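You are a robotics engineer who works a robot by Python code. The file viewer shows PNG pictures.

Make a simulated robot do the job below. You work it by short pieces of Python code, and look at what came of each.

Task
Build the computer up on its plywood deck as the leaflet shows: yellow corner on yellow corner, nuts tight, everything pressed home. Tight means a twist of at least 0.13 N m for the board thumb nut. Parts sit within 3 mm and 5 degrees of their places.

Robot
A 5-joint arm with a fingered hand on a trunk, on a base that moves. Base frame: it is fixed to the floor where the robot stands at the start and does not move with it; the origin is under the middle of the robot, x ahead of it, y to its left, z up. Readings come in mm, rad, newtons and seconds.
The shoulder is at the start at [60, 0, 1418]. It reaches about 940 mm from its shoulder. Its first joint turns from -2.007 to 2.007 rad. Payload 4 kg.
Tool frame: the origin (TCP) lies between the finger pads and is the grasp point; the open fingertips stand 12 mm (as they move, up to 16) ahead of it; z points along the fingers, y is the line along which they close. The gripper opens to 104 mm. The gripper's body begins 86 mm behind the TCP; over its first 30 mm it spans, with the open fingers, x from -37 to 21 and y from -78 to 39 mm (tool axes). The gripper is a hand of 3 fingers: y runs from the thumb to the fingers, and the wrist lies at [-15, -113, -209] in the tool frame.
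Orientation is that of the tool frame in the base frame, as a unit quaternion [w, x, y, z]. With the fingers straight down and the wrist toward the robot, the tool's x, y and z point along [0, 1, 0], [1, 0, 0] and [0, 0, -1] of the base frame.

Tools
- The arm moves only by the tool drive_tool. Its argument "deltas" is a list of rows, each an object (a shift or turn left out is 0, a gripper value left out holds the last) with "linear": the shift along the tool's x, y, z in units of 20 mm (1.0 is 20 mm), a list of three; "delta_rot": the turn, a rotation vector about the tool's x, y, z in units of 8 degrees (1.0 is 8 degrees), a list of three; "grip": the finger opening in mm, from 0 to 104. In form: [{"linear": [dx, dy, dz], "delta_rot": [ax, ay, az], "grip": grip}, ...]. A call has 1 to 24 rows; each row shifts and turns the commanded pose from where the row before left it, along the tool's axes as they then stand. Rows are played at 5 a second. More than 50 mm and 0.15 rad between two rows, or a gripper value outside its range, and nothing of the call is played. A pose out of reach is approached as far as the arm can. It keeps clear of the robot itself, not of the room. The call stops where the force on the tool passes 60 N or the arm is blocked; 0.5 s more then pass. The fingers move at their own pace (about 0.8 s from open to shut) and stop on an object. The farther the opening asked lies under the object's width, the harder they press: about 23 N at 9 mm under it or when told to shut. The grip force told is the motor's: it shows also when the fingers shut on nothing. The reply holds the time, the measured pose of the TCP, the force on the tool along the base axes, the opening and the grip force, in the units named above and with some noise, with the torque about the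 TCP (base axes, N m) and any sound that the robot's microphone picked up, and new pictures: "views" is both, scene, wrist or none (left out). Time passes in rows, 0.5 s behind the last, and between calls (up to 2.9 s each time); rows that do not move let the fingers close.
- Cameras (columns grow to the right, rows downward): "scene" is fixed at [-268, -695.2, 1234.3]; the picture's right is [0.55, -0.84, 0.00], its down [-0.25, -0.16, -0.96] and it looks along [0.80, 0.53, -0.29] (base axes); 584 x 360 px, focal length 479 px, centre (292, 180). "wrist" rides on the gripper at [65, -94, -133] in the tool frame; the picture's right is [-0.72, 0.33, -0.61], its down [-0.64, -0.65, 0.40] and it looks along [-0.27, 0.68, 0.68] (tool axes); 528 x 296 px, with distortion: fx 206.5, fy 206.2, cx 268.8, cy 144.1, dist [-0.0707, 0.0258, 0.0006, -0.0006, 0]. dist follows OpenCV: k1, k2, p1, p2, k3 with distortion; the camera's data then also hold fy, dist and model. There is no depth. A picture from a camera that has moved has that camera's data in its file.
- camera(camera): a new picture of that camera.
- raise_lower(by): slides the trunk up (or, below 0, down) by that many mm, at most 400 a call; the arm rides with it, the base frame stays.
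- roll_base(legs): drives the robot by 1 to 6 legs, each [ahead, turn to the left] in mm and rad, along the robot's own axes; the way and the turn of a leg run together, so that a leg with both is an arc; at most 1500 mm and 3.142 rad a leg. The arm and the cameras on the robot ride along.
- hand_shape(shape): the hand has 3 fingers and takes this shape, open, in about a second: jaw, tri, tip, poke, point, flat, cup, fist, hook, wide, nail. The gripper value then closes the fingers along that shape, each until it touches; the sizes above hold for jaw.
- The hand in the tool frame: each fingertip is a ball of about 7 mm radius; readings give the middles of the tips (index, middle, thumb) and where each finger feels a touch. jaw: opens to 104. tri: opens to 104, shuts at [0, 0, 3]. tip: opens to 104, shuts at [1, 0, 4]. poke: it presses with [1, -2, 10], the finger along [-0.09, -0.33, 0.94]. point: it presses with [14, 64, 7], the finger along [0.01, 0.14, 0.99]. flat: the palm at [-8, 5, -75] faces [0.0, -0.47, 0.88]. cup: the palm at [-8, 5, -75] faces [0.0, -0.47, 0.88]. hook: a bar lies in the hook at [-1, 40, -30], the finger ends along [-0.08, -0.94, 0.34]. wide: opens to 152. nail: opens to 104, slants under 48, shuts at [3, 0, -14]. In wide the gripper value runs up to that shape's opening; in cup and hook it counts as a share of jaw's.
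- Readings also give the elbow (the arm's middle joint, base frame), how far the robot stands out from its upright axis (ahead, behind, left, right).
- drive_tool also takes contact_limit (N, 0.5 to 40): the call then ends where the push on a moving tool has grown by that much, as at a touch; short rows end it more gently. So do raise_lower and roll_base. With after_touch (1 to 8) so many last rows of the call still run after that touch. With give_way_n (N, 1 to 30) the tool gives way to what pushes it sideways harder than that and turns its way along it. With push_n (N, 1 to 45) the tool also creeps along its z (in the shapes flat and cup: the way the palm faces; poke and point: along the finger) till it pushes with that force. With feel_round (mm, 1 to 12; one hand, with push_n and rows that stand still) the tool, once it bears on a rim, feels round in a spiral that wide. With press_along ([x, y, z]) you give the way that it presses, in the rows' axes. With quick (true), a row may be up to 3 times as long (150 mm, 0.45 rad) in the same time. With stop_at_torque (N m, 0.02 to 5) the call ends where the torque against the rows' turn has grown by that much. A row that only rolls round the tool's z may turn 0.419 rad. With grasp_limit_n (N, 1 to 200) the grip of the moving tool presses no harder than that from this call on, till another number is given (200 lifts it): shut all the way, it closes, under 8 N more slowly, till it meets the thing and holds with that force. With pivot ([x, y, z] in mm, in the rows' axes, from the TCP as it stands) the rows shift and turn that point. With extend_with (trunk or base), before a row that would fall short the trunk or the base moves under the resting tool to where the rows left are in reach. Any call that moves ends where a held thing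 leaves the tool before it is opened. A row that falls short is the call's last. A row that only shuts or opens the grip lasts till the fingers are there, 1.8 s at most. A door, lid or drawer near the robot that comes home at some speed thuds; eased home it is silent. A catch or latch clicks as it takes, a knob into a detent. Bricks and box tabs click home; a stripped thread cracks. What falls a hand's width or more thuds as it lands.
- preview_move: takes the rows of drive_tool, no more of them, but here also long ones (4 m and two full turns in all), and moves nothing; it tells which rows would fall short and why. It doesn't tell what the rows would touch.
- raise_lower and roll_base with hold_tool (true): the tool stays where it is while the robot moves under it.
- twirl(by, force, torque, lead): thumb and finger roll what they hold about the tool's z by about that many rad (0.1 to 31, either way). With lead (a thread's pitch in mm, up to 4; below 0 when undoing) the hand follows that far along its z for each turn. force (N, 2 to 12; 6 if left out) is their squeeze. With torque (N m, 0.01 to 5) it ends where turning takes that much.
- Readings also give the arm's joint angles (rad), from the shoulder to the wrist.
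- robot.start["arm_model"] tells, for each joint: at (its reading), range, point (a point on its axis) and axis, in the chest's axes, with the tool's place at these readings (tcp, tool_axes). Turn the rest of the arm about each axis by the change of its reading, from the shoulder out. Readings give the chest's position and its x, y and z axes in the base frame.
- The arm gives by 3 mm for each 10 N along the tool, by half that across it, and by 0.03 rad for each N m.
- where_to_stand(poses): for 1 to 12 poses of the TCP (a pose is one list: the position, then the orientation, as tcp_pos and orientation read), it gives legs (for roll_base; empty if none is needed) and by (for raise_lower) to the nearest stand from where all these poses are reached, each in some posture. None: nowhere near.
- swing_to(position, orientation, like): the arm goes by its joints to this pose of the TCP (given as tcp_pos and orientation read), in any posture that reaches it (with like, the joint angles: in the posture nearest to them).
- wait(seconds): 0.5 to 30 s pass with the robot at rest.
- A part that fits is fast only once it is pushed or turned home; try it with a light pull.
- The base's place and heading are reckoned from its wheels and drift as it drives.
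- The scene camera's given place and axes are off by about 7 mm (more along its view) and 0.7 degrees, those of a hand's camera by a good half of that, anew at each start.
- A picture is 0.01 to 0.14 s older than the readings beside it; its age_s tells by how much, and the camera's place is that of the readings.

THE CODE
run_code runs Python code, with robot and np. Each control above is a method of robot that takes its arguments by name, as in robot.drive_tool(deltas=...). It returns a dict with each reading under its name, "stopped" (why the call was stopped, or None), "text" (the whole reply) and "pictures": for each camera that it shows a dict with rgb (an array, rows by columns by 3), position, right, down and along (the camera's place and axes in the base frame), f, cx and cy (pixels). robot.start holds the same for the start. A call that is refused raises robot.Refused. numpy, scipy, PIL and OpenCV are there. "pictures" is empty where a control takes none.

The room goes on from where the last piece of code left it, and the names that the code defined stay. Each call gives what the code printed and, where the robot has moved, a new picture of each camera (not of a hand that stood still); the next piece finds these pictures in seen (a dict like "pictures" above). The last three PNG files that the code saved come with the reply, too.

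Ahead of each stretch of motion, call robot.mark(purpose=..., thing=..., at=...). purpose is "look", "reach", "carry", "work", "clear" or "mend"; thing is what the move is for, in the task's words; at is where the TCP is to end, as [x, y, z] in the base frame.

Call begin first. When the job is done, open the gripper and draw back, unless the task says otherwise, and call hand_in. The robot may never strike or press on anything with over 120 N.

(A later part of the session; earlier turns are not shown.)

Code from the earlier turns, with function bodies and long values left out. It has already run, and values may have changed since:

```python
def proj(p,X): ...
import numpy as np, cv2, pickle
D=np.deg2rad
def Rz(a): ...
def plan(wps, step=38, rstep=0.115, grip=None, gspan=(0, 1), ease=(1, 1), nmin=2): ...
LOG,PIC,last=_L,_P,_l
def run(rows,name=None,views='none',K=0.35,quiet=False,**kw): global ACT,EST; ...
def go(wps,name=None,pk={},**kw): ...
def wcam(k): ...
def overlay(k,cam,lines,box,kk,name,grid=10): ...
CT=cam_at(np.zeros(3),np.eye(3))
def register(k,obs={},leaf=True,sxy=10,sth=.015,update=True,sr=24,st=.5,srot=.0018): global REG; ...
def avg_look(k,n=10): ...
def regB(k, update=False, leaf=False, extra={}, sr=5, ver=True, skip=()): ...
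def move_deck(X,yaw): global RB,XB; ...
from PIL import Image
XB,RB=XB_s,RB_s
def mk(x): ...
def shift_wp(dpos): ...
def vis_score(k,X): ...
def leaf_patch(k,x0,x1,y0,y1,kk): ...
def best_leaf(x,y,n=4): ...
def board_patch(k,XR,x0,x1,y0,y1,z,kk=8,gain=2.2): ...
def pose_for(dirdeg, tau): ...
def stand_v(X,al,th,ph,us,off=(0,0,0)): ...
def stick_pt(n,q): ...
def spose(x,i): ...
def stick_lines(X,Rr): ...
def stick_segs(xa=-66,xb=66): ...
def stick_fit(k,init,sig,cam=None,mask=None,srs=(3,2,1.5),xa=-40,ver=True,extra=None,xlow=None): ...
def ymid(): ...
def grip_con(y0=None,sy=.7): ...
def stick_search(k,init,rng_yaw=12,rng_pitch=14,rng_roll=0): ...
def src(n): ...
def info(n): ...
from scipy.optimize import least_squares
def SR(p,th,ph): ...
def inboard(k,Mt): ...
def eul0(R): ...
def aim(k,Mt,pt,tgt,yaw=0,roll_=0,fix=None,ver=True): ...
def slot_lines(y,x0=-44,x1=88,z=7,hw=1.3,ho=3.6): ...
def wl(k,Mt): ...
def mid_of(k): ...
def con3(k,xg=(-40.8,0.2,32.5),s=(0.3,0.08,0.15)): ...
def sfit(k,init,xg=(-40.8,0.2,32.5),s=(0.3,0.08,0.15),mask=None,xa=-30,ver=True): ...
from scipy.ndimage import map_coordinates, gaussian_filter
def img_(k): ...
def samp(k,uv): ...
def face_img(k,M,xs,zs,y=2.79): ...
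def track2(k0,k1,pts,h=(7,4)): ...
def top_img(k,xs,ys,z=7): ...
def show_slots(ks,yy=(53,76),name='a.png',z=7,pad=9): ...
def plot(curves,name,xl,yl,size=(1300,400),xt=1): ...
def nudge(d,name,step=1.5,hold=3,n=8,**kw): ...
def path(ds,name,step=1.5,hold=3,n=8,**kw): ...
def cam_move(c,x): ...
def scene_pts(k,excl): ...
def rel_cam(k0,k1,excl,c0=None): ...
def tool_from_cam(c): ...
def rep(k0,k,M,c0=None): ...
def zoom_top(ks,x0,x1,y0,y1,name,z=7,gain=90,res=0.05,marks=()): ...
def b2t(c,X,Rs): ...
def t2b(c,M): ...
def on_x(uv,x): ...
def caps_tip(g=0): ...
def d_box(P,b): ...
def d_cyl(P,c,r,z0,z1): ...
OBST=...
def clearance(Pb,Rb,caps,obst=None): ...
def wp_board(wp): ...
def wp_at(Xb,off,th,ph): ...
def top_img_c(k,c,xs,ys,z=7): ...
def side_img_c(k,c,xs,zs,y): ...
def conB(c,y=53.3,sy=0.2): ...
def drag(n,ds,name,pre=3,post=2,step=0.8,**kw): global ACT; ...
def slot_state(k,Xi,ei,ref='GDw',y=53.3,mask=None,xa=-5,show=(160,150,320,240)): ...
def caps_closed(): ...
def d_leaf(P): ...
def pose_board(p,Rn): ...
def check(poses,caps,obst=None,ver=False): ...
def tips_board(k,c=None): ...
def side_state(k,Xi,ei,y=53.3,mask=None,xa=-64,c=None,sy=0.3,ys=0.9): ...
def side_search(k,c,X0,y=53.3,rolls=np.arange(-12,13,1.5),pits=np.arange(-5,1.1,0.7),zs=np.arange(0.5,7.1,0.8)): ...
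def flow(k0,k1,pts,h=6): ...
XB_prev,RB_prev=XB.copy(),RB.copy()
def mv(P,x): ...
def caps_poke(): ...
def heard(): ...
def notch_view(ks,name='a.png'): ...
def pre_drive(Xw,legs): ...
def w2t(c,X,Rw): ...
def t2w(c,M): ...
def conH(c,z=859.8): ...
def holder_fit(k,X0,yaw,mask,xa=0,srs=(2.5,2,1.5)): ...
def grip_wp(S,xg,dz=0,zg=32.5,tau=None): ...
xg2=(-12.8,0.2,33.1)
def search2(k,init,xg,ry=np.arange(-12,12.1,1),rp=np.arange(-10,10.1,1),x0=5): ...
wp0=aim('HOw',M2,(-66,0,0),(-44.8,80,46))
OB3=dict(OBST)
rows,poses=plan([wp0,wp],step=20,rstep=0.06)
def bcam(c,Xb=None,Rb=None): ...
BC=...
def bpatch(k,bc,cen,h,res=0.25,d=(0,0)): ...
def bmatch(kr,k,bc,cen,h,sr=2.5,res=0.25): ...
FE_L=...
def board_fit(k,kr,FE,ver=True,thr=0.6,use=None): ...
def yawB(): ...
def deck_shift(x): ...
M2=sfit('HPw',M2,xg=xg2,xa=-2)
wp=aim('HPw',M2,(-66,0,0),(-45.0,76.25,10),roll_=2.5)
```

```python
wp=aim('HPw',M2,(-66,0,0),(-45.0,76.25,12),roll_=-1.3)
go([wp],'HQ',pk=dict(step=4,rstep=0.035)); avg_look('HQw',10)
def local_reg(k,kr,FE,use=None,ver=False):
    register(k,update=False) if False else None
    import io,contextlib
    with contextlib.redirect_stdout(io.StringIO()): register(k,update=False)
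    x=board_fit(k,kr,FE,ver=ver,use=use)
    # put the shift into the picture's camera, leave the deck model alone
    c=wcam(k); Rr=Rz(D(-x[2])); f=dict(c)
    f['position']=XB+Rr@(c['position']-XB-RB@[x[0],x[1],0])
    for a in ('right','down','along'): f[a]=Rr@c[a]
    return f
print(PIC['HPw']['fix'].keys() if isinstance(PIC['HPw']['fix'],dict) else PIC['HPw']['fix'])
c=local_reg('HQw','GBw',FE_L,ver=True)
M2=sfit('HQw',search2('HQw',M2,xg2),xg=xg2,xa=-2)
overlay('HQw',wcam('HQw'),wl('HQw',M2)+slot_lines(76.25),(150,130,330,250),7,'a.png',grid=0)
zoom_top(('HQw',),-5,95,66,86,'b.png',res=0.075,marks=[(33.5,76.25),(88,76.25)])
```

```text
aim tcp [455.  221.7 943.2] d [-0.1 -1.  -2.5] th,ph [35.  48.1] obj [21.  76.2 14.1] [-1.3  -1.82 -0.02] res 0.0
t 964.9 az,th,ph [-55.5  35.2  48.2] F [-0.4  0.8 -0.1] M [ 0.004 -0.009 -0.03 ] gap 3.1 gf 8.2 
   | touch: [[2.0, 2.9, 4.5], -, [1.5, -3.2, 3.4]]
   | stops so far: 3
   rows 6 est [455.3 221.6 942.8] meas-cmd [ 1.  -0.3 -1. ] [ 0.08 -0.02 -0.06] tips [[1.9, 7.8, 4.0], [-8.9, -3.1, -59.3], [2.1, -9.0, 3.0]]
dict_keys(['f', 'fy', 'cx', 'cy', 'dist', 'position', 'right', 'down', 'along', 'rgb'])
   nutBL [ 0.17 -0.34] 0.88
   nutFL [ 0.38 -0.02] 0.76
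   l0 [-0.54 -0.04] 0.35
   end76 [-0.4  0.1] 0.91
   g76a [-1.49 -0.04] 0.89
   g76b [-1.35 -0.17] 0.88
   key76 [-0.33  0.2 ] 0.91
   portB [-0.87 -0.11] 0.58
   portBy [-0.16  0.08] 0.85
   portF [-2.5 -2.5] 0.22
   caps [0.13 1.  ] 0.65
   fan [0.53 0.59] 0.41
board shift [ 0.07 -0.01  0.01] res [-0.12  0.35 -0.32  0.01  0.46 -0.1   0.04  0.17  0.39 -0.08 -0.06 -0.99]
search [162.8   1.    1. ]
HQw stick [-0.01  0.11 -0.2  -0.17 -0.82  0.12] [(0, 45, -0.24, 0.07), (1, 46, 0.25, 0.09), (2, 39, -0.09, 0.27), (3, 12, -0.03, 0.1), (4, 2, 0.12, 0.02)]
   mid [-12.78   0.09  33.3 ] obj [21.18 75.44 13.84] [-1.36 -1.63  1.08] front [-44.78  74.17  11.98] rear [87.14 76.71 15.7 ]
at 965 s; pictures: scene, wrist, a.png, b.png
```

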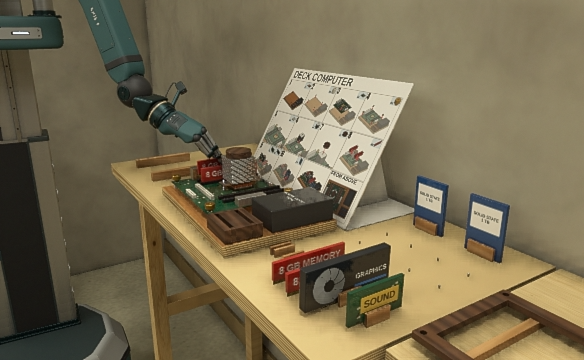

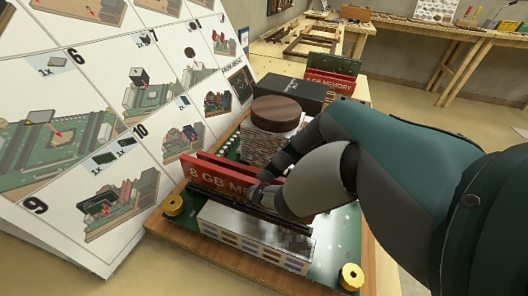

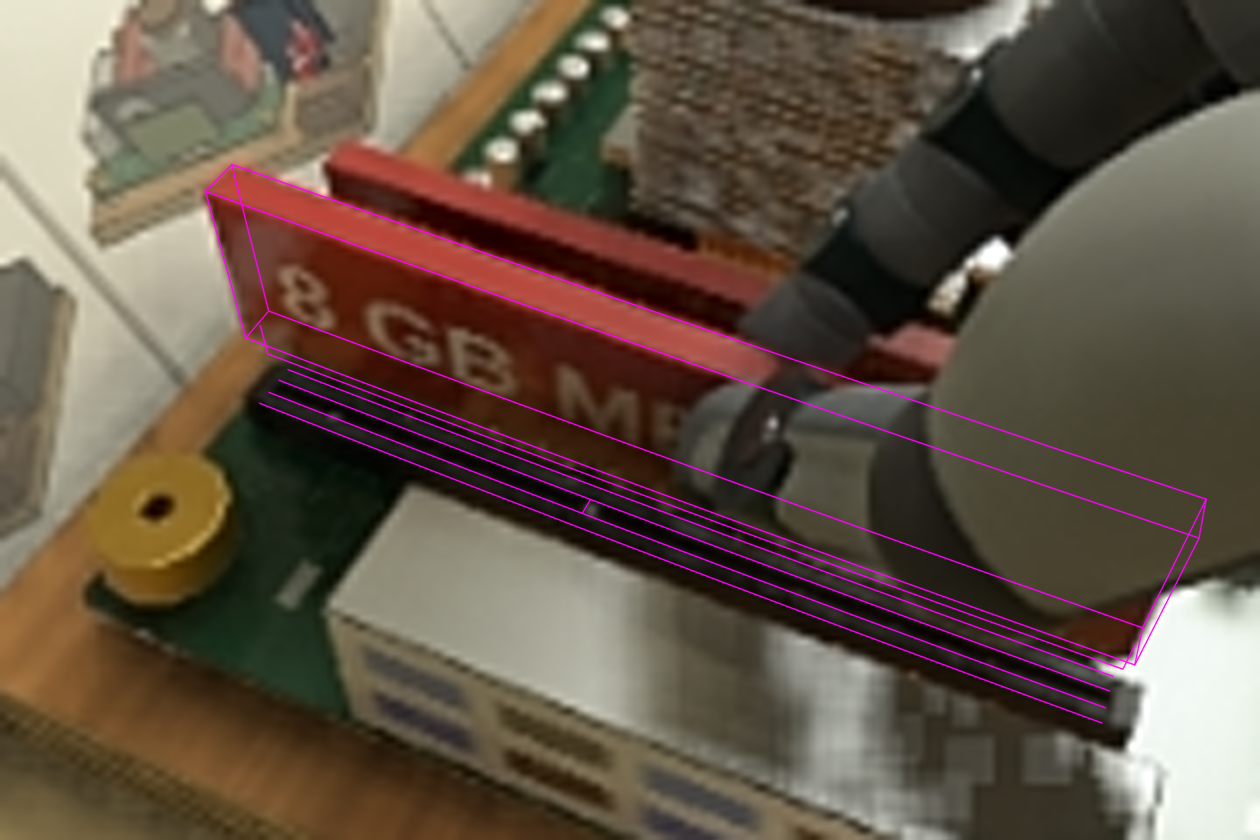

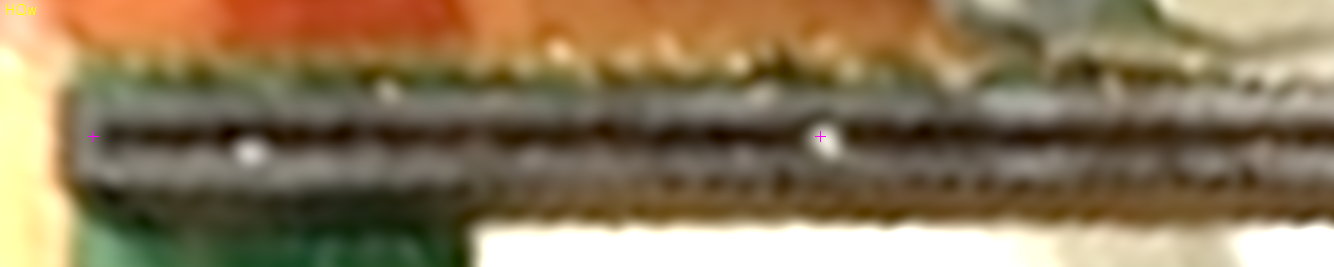

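```python
avg_look('HQw',16)
def zoom_px(k,box,kk,lines,name,gam=0.6,top=200):
    x0,y0,x1,y1=box; gx,gy=np.meshgrid(np.arange(x0,x1,1/kk),np.arange(y0,y1,1/kk))
    I=np.clip(255*(np.clip(samp(k,np.stack([gx,gy],-1)),0,255)/top)**gam,0,255).astype(np.uint8).copy(); J=I.copy()
    for L in lines: cv2.polylines(J,[((np.array(L)-[x0,y0])*kk*16).astype(np.int32)],False,(255,0,255),1,cv2.LINE_AA,4)
    im=np.hstack([I,J])
    if name: Image.fromarray(im).save(name)
    return im
def stick_px(M,xf=-63.7):
    t=2.79; S=[[(xf,t,37.2),(xf,t,6.7),(66.26,t,6.7),(66.26,t,37.2),(xf,t,37.2)],[(xf+1,0.8,5),(xf+1,0.8,0.5),(65.3,0.8,0.5),(65.3,0.8,5)],[(66.26,t,37.2),(66.26,-t,37.2),(xf,-t,37.2)]]
    out=[]
    for s in S:
        s=np.array(s,float); P=np.concatenate([np.linspace(a,b,12) for a,b in zip(s[:-1],s[1:])]); out.append(proj(CT,M[0]+P@M[1].T))
    return out
def slot_px(k,y,c=None):
    c=wcam(k) if c is None else c
    return [proj(c,XB+np.linspace([-43.7,y+d,7],[88,y+d,7],20)@RB.T) for d in (-1.2,1.2)]+[proj(c,XB+np.array([[-43.7,y-3.6,7],[-43.7,y+3.6,7]])@RB.T)]
a=zoom_px('HQw',(290,208,320,238),22,stick_px(M2)+slot_px('HQw',76.25),None,top=255)
b=zoom_px('HQw',(175,168,205,192),22,stick_px(M2)+slot_px('HQw',76.25),None,top=160)
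Image.fromarray(np.vstack([a,b])).save('a.png')
```

```text
at 965 s; pictures: a.png
```

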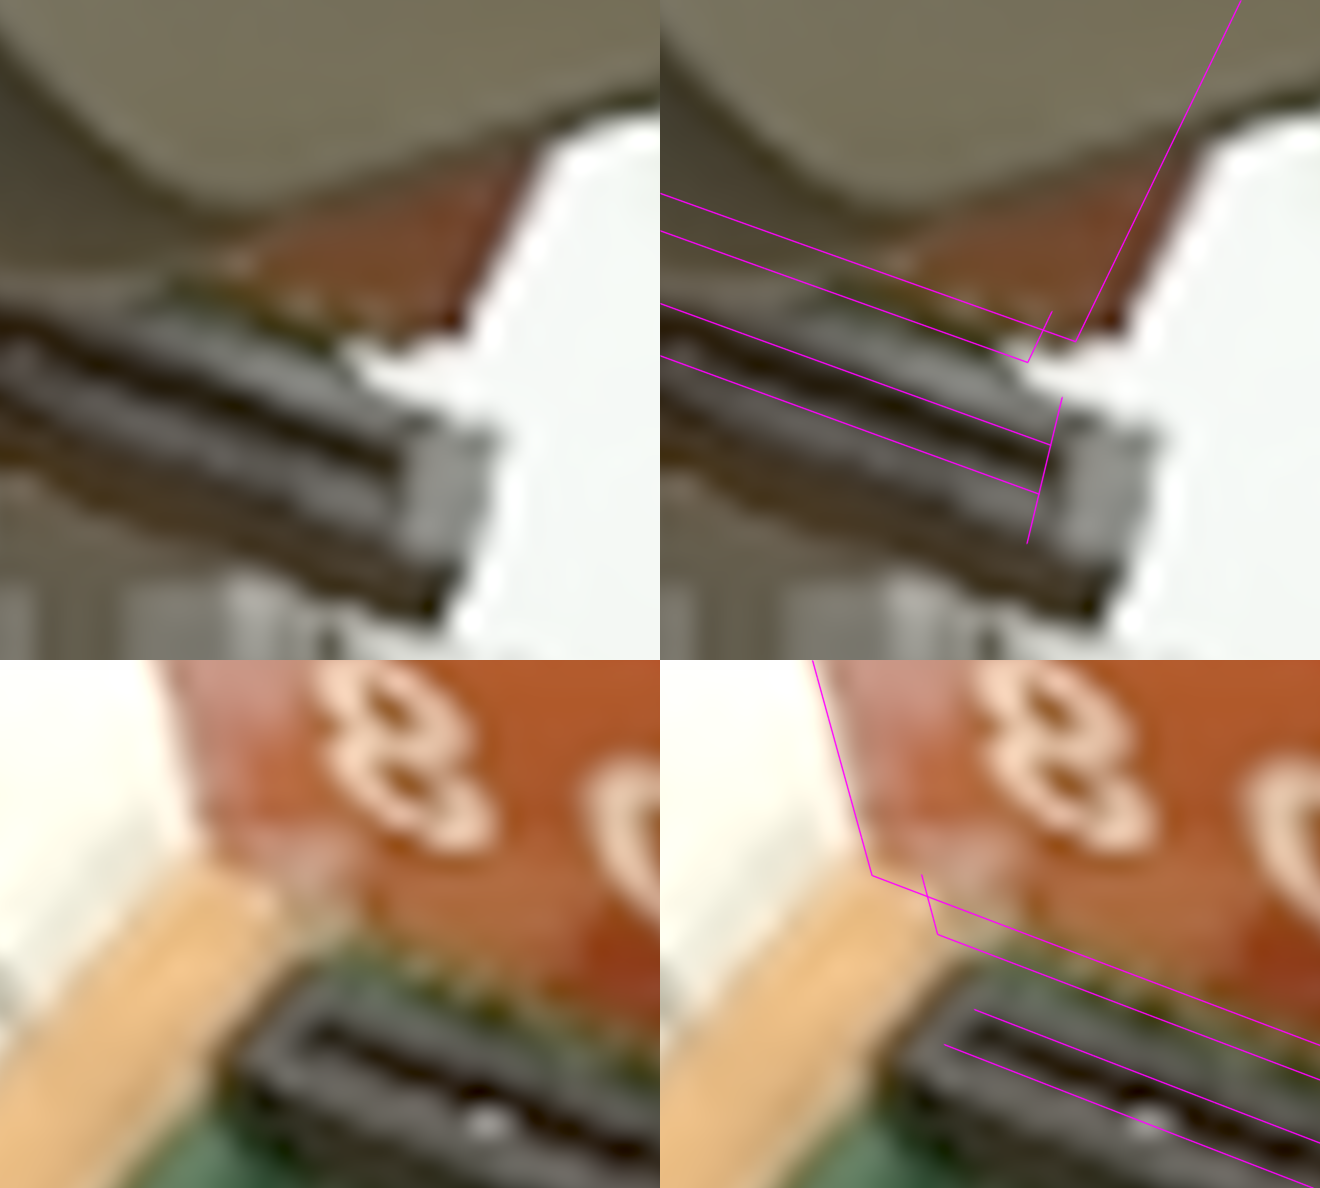

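```python
wp=aim('HQw',M2,(-66,0,0),(-45.1,76.5,8.7),roll_=-1.8)
go([wp],'HR',pk=dict(step=1.5,rstep=0.02)); avg_look('HRw',16)
def check_slot(k,M,xg,y,FE,kr='GBw',use=None,xa=-2,fb=(290,208,320,238),rb=(175,168,205,192),ver=False):
    PIC[k]['fix']=dict(local_reg(k,kr,FE,use=use,ver=ver))
    M=sfit(k,search2(k,M,xg,ry=np.arange(-6,6.1,0.75),rp=np.arange(-6,6.1,0.75),x0=xa+7),xg=xg,xa=xa)
    a=zoom_px(k,fb,22,stick_px(M,-65.6)+slot_px(k,y),None,top=255); b=zoom_px(k,rb,22,stick_px(M,-65.6)+slot_px(k,y),None,top=160)
    Image.fromarray(np.vstack([a,b])).save('a.png')
    zoom_top((k,),-50,95,y-10,y+8,'b.png',res=0.11,marks=[(33.3,y),(88,y),(-44.3,y),(0,y),(60,y)])
    return M
USE_L=('nutBL','nutFL','end76','g76a','g76b','key76','portBy')
M2=check_slot('HRw',M2,xg2,76.25,FE_L,use=USE_L)
```

```text
aim tcp [453.6 223.3 941.4] d [-1.7  1.7 -1.4] th,ph [33.3 50.1] obj [20.7 76.5 13.2] [-1.8  -3.9  -0.06] res 0.0
t 966.1 az,th,ph [-55.5  33.2  49.8] F [-0.9 -0.7  0.6] M [0.005 0.013 0.02 ] gap 3.4 gf 7.9 
   | touch: [[1.6, 2.6, 4.5], -, [0.9, -4.5, 3.5]]
   | stops so far: 3
   rows 4 est [453.9 223.4 941.6] meas-cmd [0.8 0.3 0.4] [-0.22  0.07  0.18] tips [[2.2, 8.1, 3.9], [-8.9, -3.1, -59.3], [1.0, -9.5, 3.0]]
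board shift [-0.13 -0.03 -0.04] res [-0.25  0.17 -0.31  0.05  0.24 -0.18 -0.06  0.12  0.34 -0.09]
search [159.4   2.2   0. ]
HRw stick [-0.02  0.18 -0.31 -1.29 -0.03 -0.3 ] [(0, 46, -0.22, 0.06), (1, 47, 0.26, 0.12), (2, 35, -0.02, 0.26), (3, 12, -0.08, 0.1), (4, 2, 0.22, 0.01)]
   mid [-12.78   0.01  33.41] obj [20.76 76.92 13.03] [-3.4  -3.82  2.1 ] front [-45.05  74.37   8.71] rear [86.57 79.46 17.36]
at 966 s; pictures: scene, wrist, a.png, b.png
```

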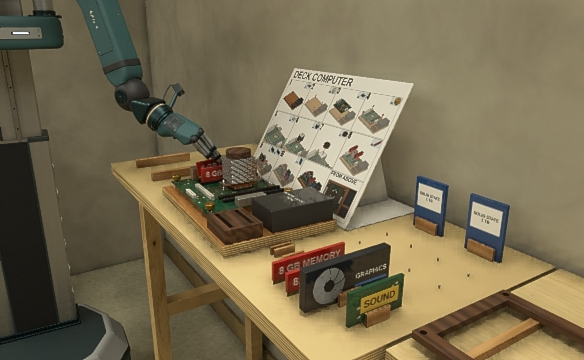

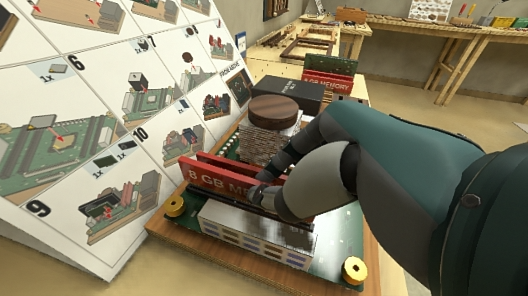

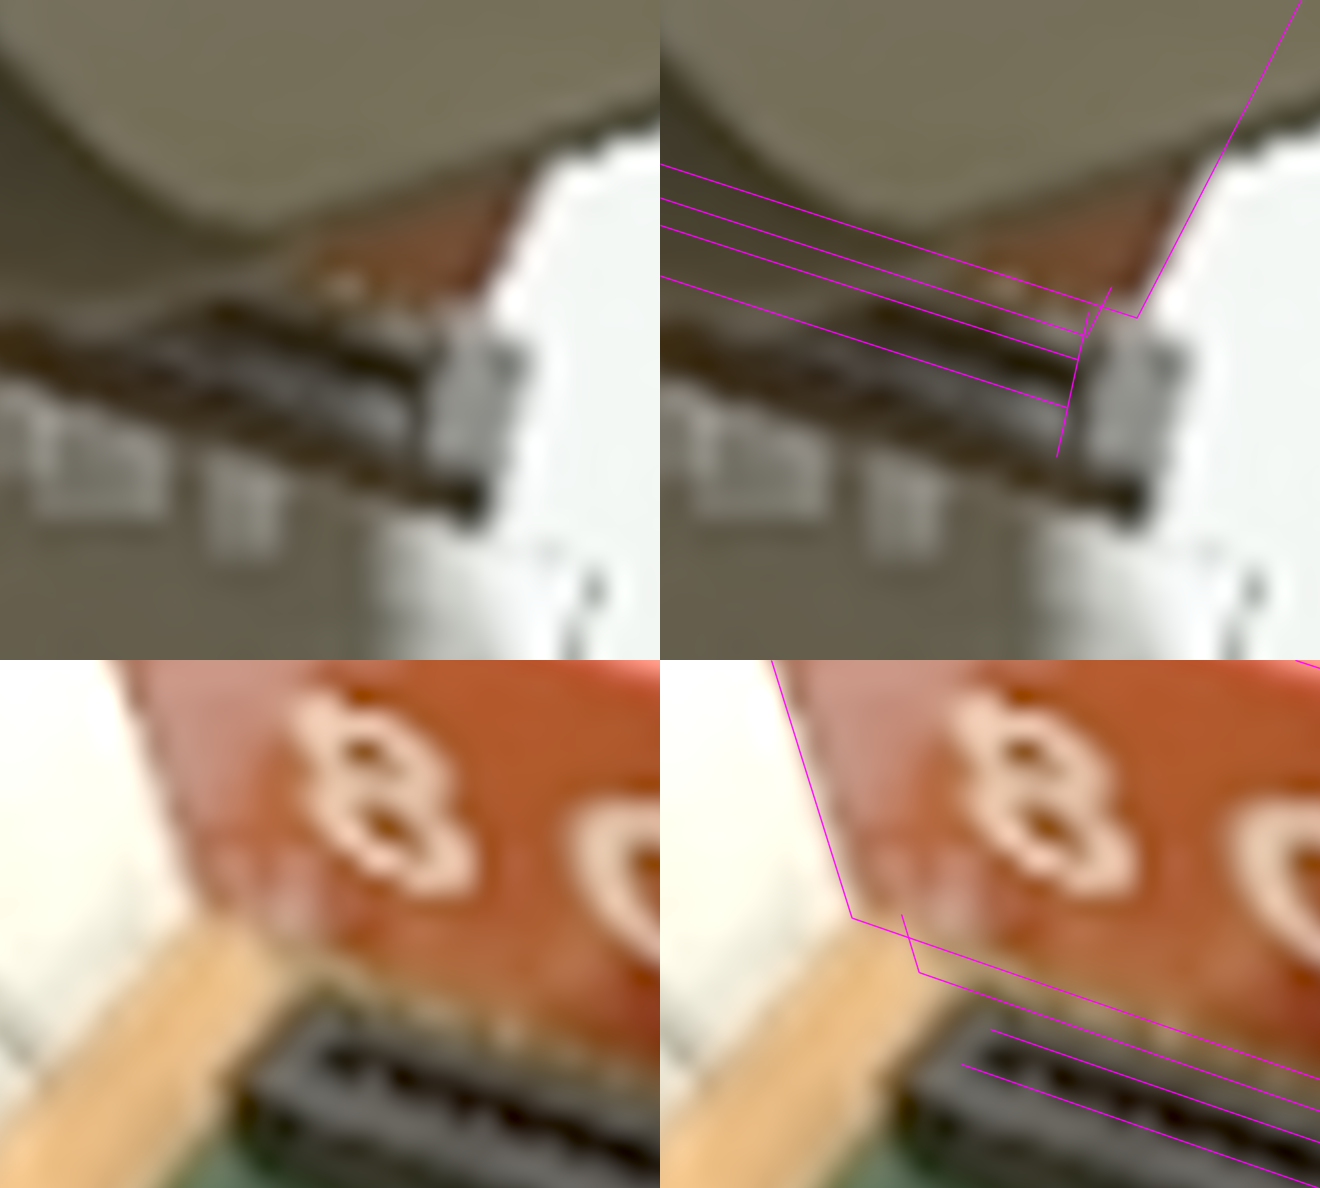

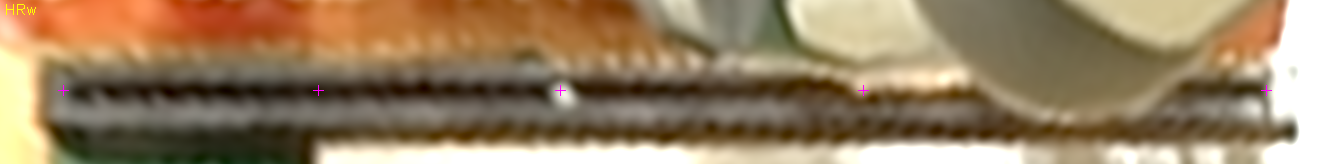

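```python
path([(0.2,2.1,-0.4),(0,0,-3.0)],'HS',step=1.1,hold=2,n=16,contact_limit=3)
M2=check_slot('HSw',M2,xg2,76.25,FE_L,use=USE_L)
```

```text
t 967.6 az,th,ph [-55.3  33.2  49.8] F [-0.4  0.8 -0.6] M [-0.035  0.007  0.02 ] gap 3.6 gf 7.9 
   | mean force: [0.13, 0.13, 0.15]
   | touch: [[2.8, 3.2, 4.3], -, [1.2, -4.4, 2.9]]
   | stops so far: 3
   rows 7 est [454.5 225.6 938.5] meas-cmd [0.8 0.2 0.9] [-0.21  0.04  0.12] tips [[2.2, 8.1, 3.9], [-8.9, -3.1, -59.3], [1.0, -9.5, 3.0]]
   mean F board [0.06 0.17 0.15]
board shift [-0.04 -0.37 -0.16] res [ 0.07 -0.18  0.08 -0.02 -0.32  0.11  0.05  1.86 -0.57]
search [164.8   1.5   1.5]
HSw stick [-0.    0.42 -0.32 -1.23 -0.29 -0.39] [(0, 46, -0.24, 0.07), (1, 47, 0.28, 0.11), (2, 38, 0.15, 0.33), (3, 11, -0.01, 0.15), (4, 2, 0.13, 0.04)]
   mid [-12.79  -0.23  33.42] obj [20.34 78.59  9.59] [-4.75 -2.73  3.35] front [-45.47  74.61   6.61] rear [86.16 82.57 12.56]
at 968 s; pictures: scene, wrist, a.png, b.png
```

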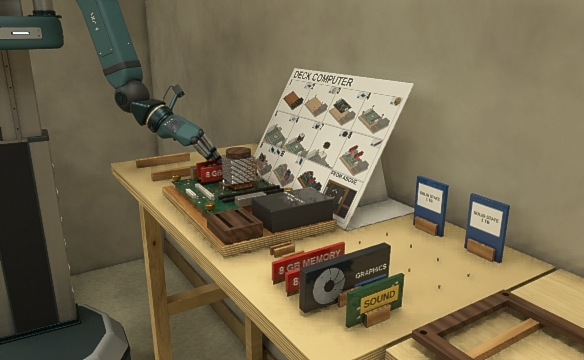

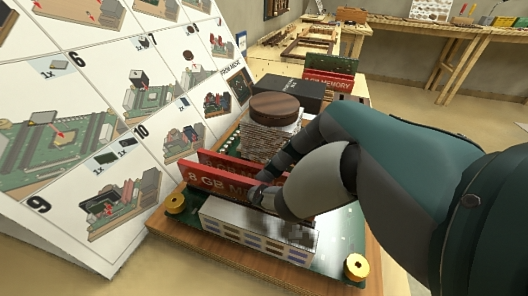

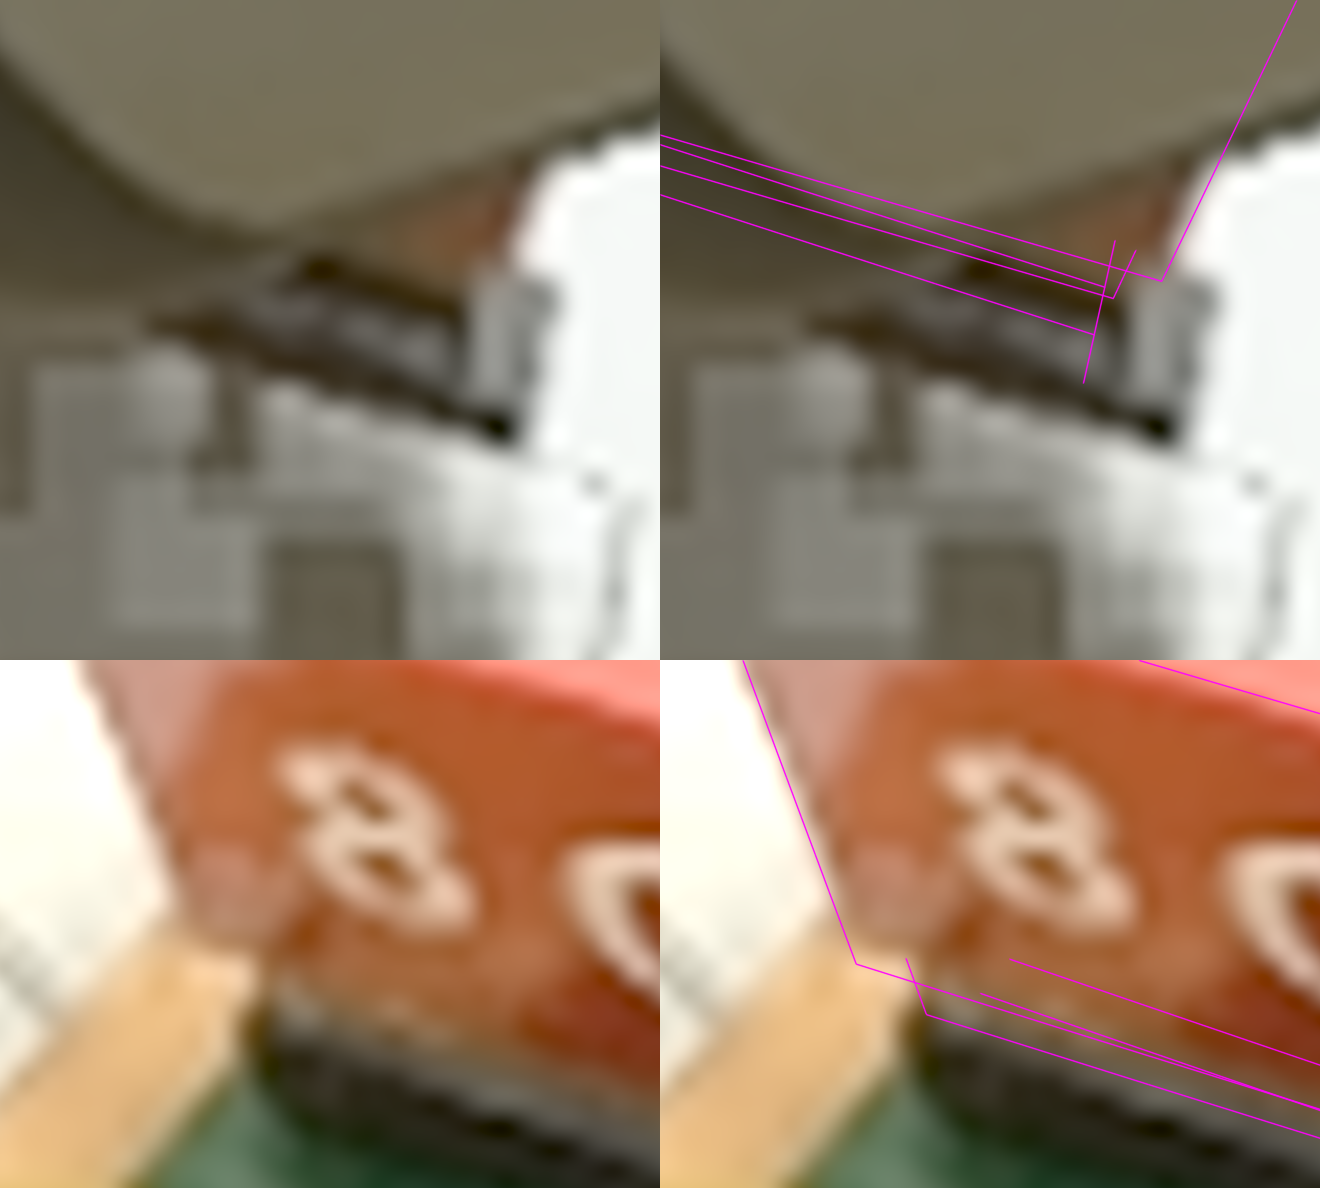

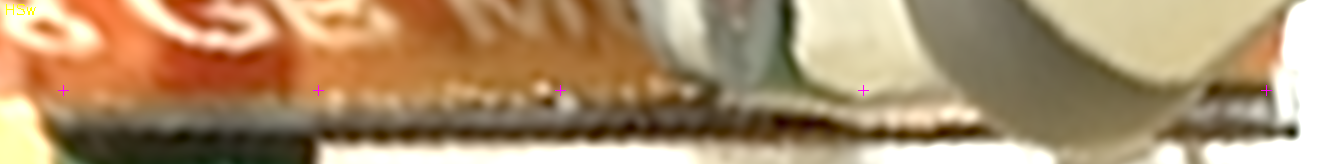

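```python
for r_ in (-4.75,-3,-1.5): aim('HSw',M2,(-66,0,0),(-45.1,76.3,10),roll_=r_)
w1=shift_wp((0,-0.3,2.5))
wp=aim('HSw',M2,(-66,0,0),(-45.1,76.0,10),roll_=-2,yaw=0.5)
go([w1,wp],'HT',pk=dict(step=1.5,rstep=0.02)); avg_look('HTw',16)
M2=check_slot('HTw',M2,xg2,76.25,FE_L,use=USE_L)
```

```text
aim tcp [450.8 224.5 946.8] d [-3.8 -1.1  8.3] th,ph [29.7 55.9] obj [20.1 76.3 20. ] [-4.74 -8.73 -0.36] res 0.0
aim tcp [452.  223.4 945.5] d [-2.5 -2.2  7. ] th,ph [32.2 55.5] obj [20.4 76.3 18. ] [-3.   -6.97 -0.18] res 0.0
aim tcp [452.9 222.4 944.4] d [-1.6 -3.2  5.9] th,ph [34.2 55.2] obj [20.6 76.3 16.4] [-1.5  -5.55 -0.07] res 0.0
aim tcp [453.2 222.8 944.1] d [-1.3 -2.8  5.6] th,ph [34.  54.5] obj [20.6 76.6 16. ] [-1.98 -5.19  0.41] res 0.0
t 969.4 az,th,ph [-55.6  34.3  54.4] F [-0.2  0.6  0.5] M [0.018 0.008 0.   ] gap 3.6 gf 7.8 
   | touch: [[2.2, 3.6, 4.7], -, [1.0, -4.1, 2.5]]
   | stops so far: 3
   rows 8 est [453.4 222.9 944.4] meas-cmd [0.6 0.4 0.9] [0.03 0.2  0.08] tips [[2.2, 8.1, 3.9], [-8.9, -3.1, -59.3], [1.0, -9.5, 3.0]]
board shift [-0.1   0.   -0.04] res [-0.23  0.33 -0.41  0.07  0.28 -0.19 -0.03  0.1   0.31 -0.26]
search [146.1   0.8   0. ]
HTw stick [ 0.    0.28 -0.33 -0.09 -0.34 -0.59] [(0, 46, -0.21, 0.12), (1, 47, 0.25, 0.13), (2, 37, 0.06, 0.23), (3, 12, -0.03, 0.1), (4, 2, 0.29, 0.07)]
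   mid [-12.8   -0.08  33.43] obj [20.78 77.01 16.36] [-1.99 -5.37  0.52] front [-44.93  76.3   10.2 ] rear [86.48 77.72 22.52]
at 969 s; pictures: scene, wrist, a.png, b.png
```

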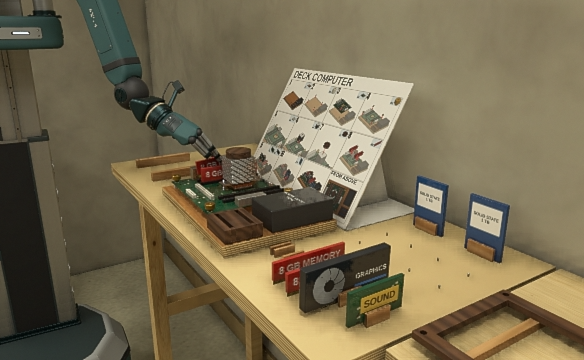

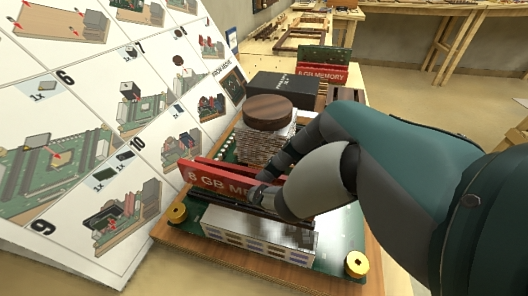

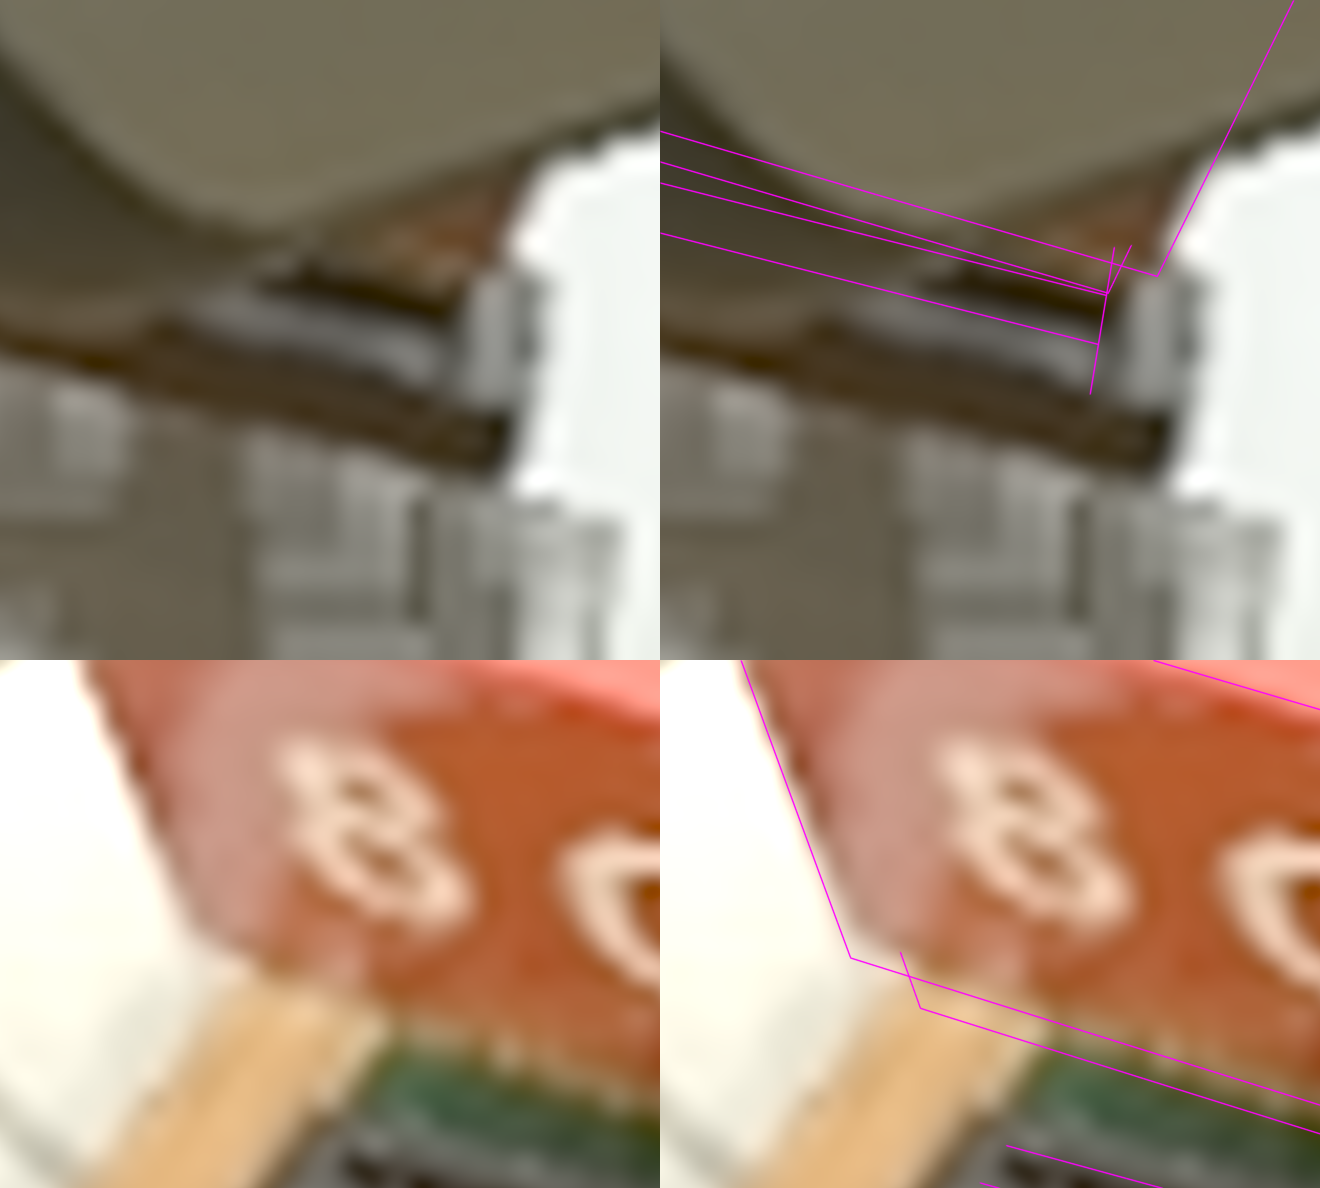

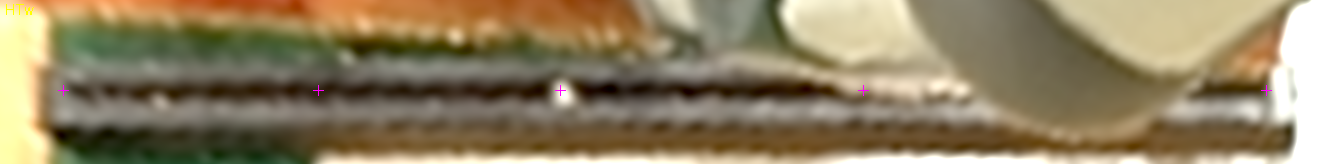

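```python
path([(0.1,0.0,-5.8)],'HU',step=1.5,hold=2,n=16,contact_limit=3)
M2=check_slot('HUw',M2,xg2,76.25,FE_L,use=USE_L)
```

```text
t 970.8 az,th,ph [-55.6  34.3  54.5] F [-0.7  0.   0. ] M [-0.011 -0.026 -0.01 ] gap 3.6 gf 7.8 
   | mean force: [-0.34, -0.14, -0.57]
   | touch: [[1.5, 3.4, 4.7], -, [1.6, -4.0, 3.3]]
   | stops so far: 3
   rows 6 est [453.8 223.2 938.7] meas-cmd [0.8 0.7 0.3] [ 0.12  0.07 -0.01] tips [[2.2, 8.1, 3.9], [-8.9, -3.1, -59.3], [1.0, -9.5, 3.0]]
   mean F board [-0.25 -0.27 -0.57]
board shift [-0.15 -0.04 -0.04] res [-0.19  0.19 -0.46  0.05  0.36 -0.21 -0.04  0.15  0.21 -0.17]
search [158.9   0.8   0. ]
HUw stick [-0.02  0.32 -0.31 -0.46  0.17 -0.57] [(0, 46, -0.21, 0.07), (1, 47, 0.26, 0.1), (2, 38, 0.14, 0.27), (3, 12, -0.05, 0.09), (4, 2, 0.17, 0.01)]
   mid [-12.78  -0.13  33.4 ] obj [20.88 76.67 10.5 ] [-2.36 -5.26  0.55] front [-44.84  75.91   4.47] rear [86.6  77.44 16.54]
at 971 s; pictures: scene, wrist, a.png, b.png
```

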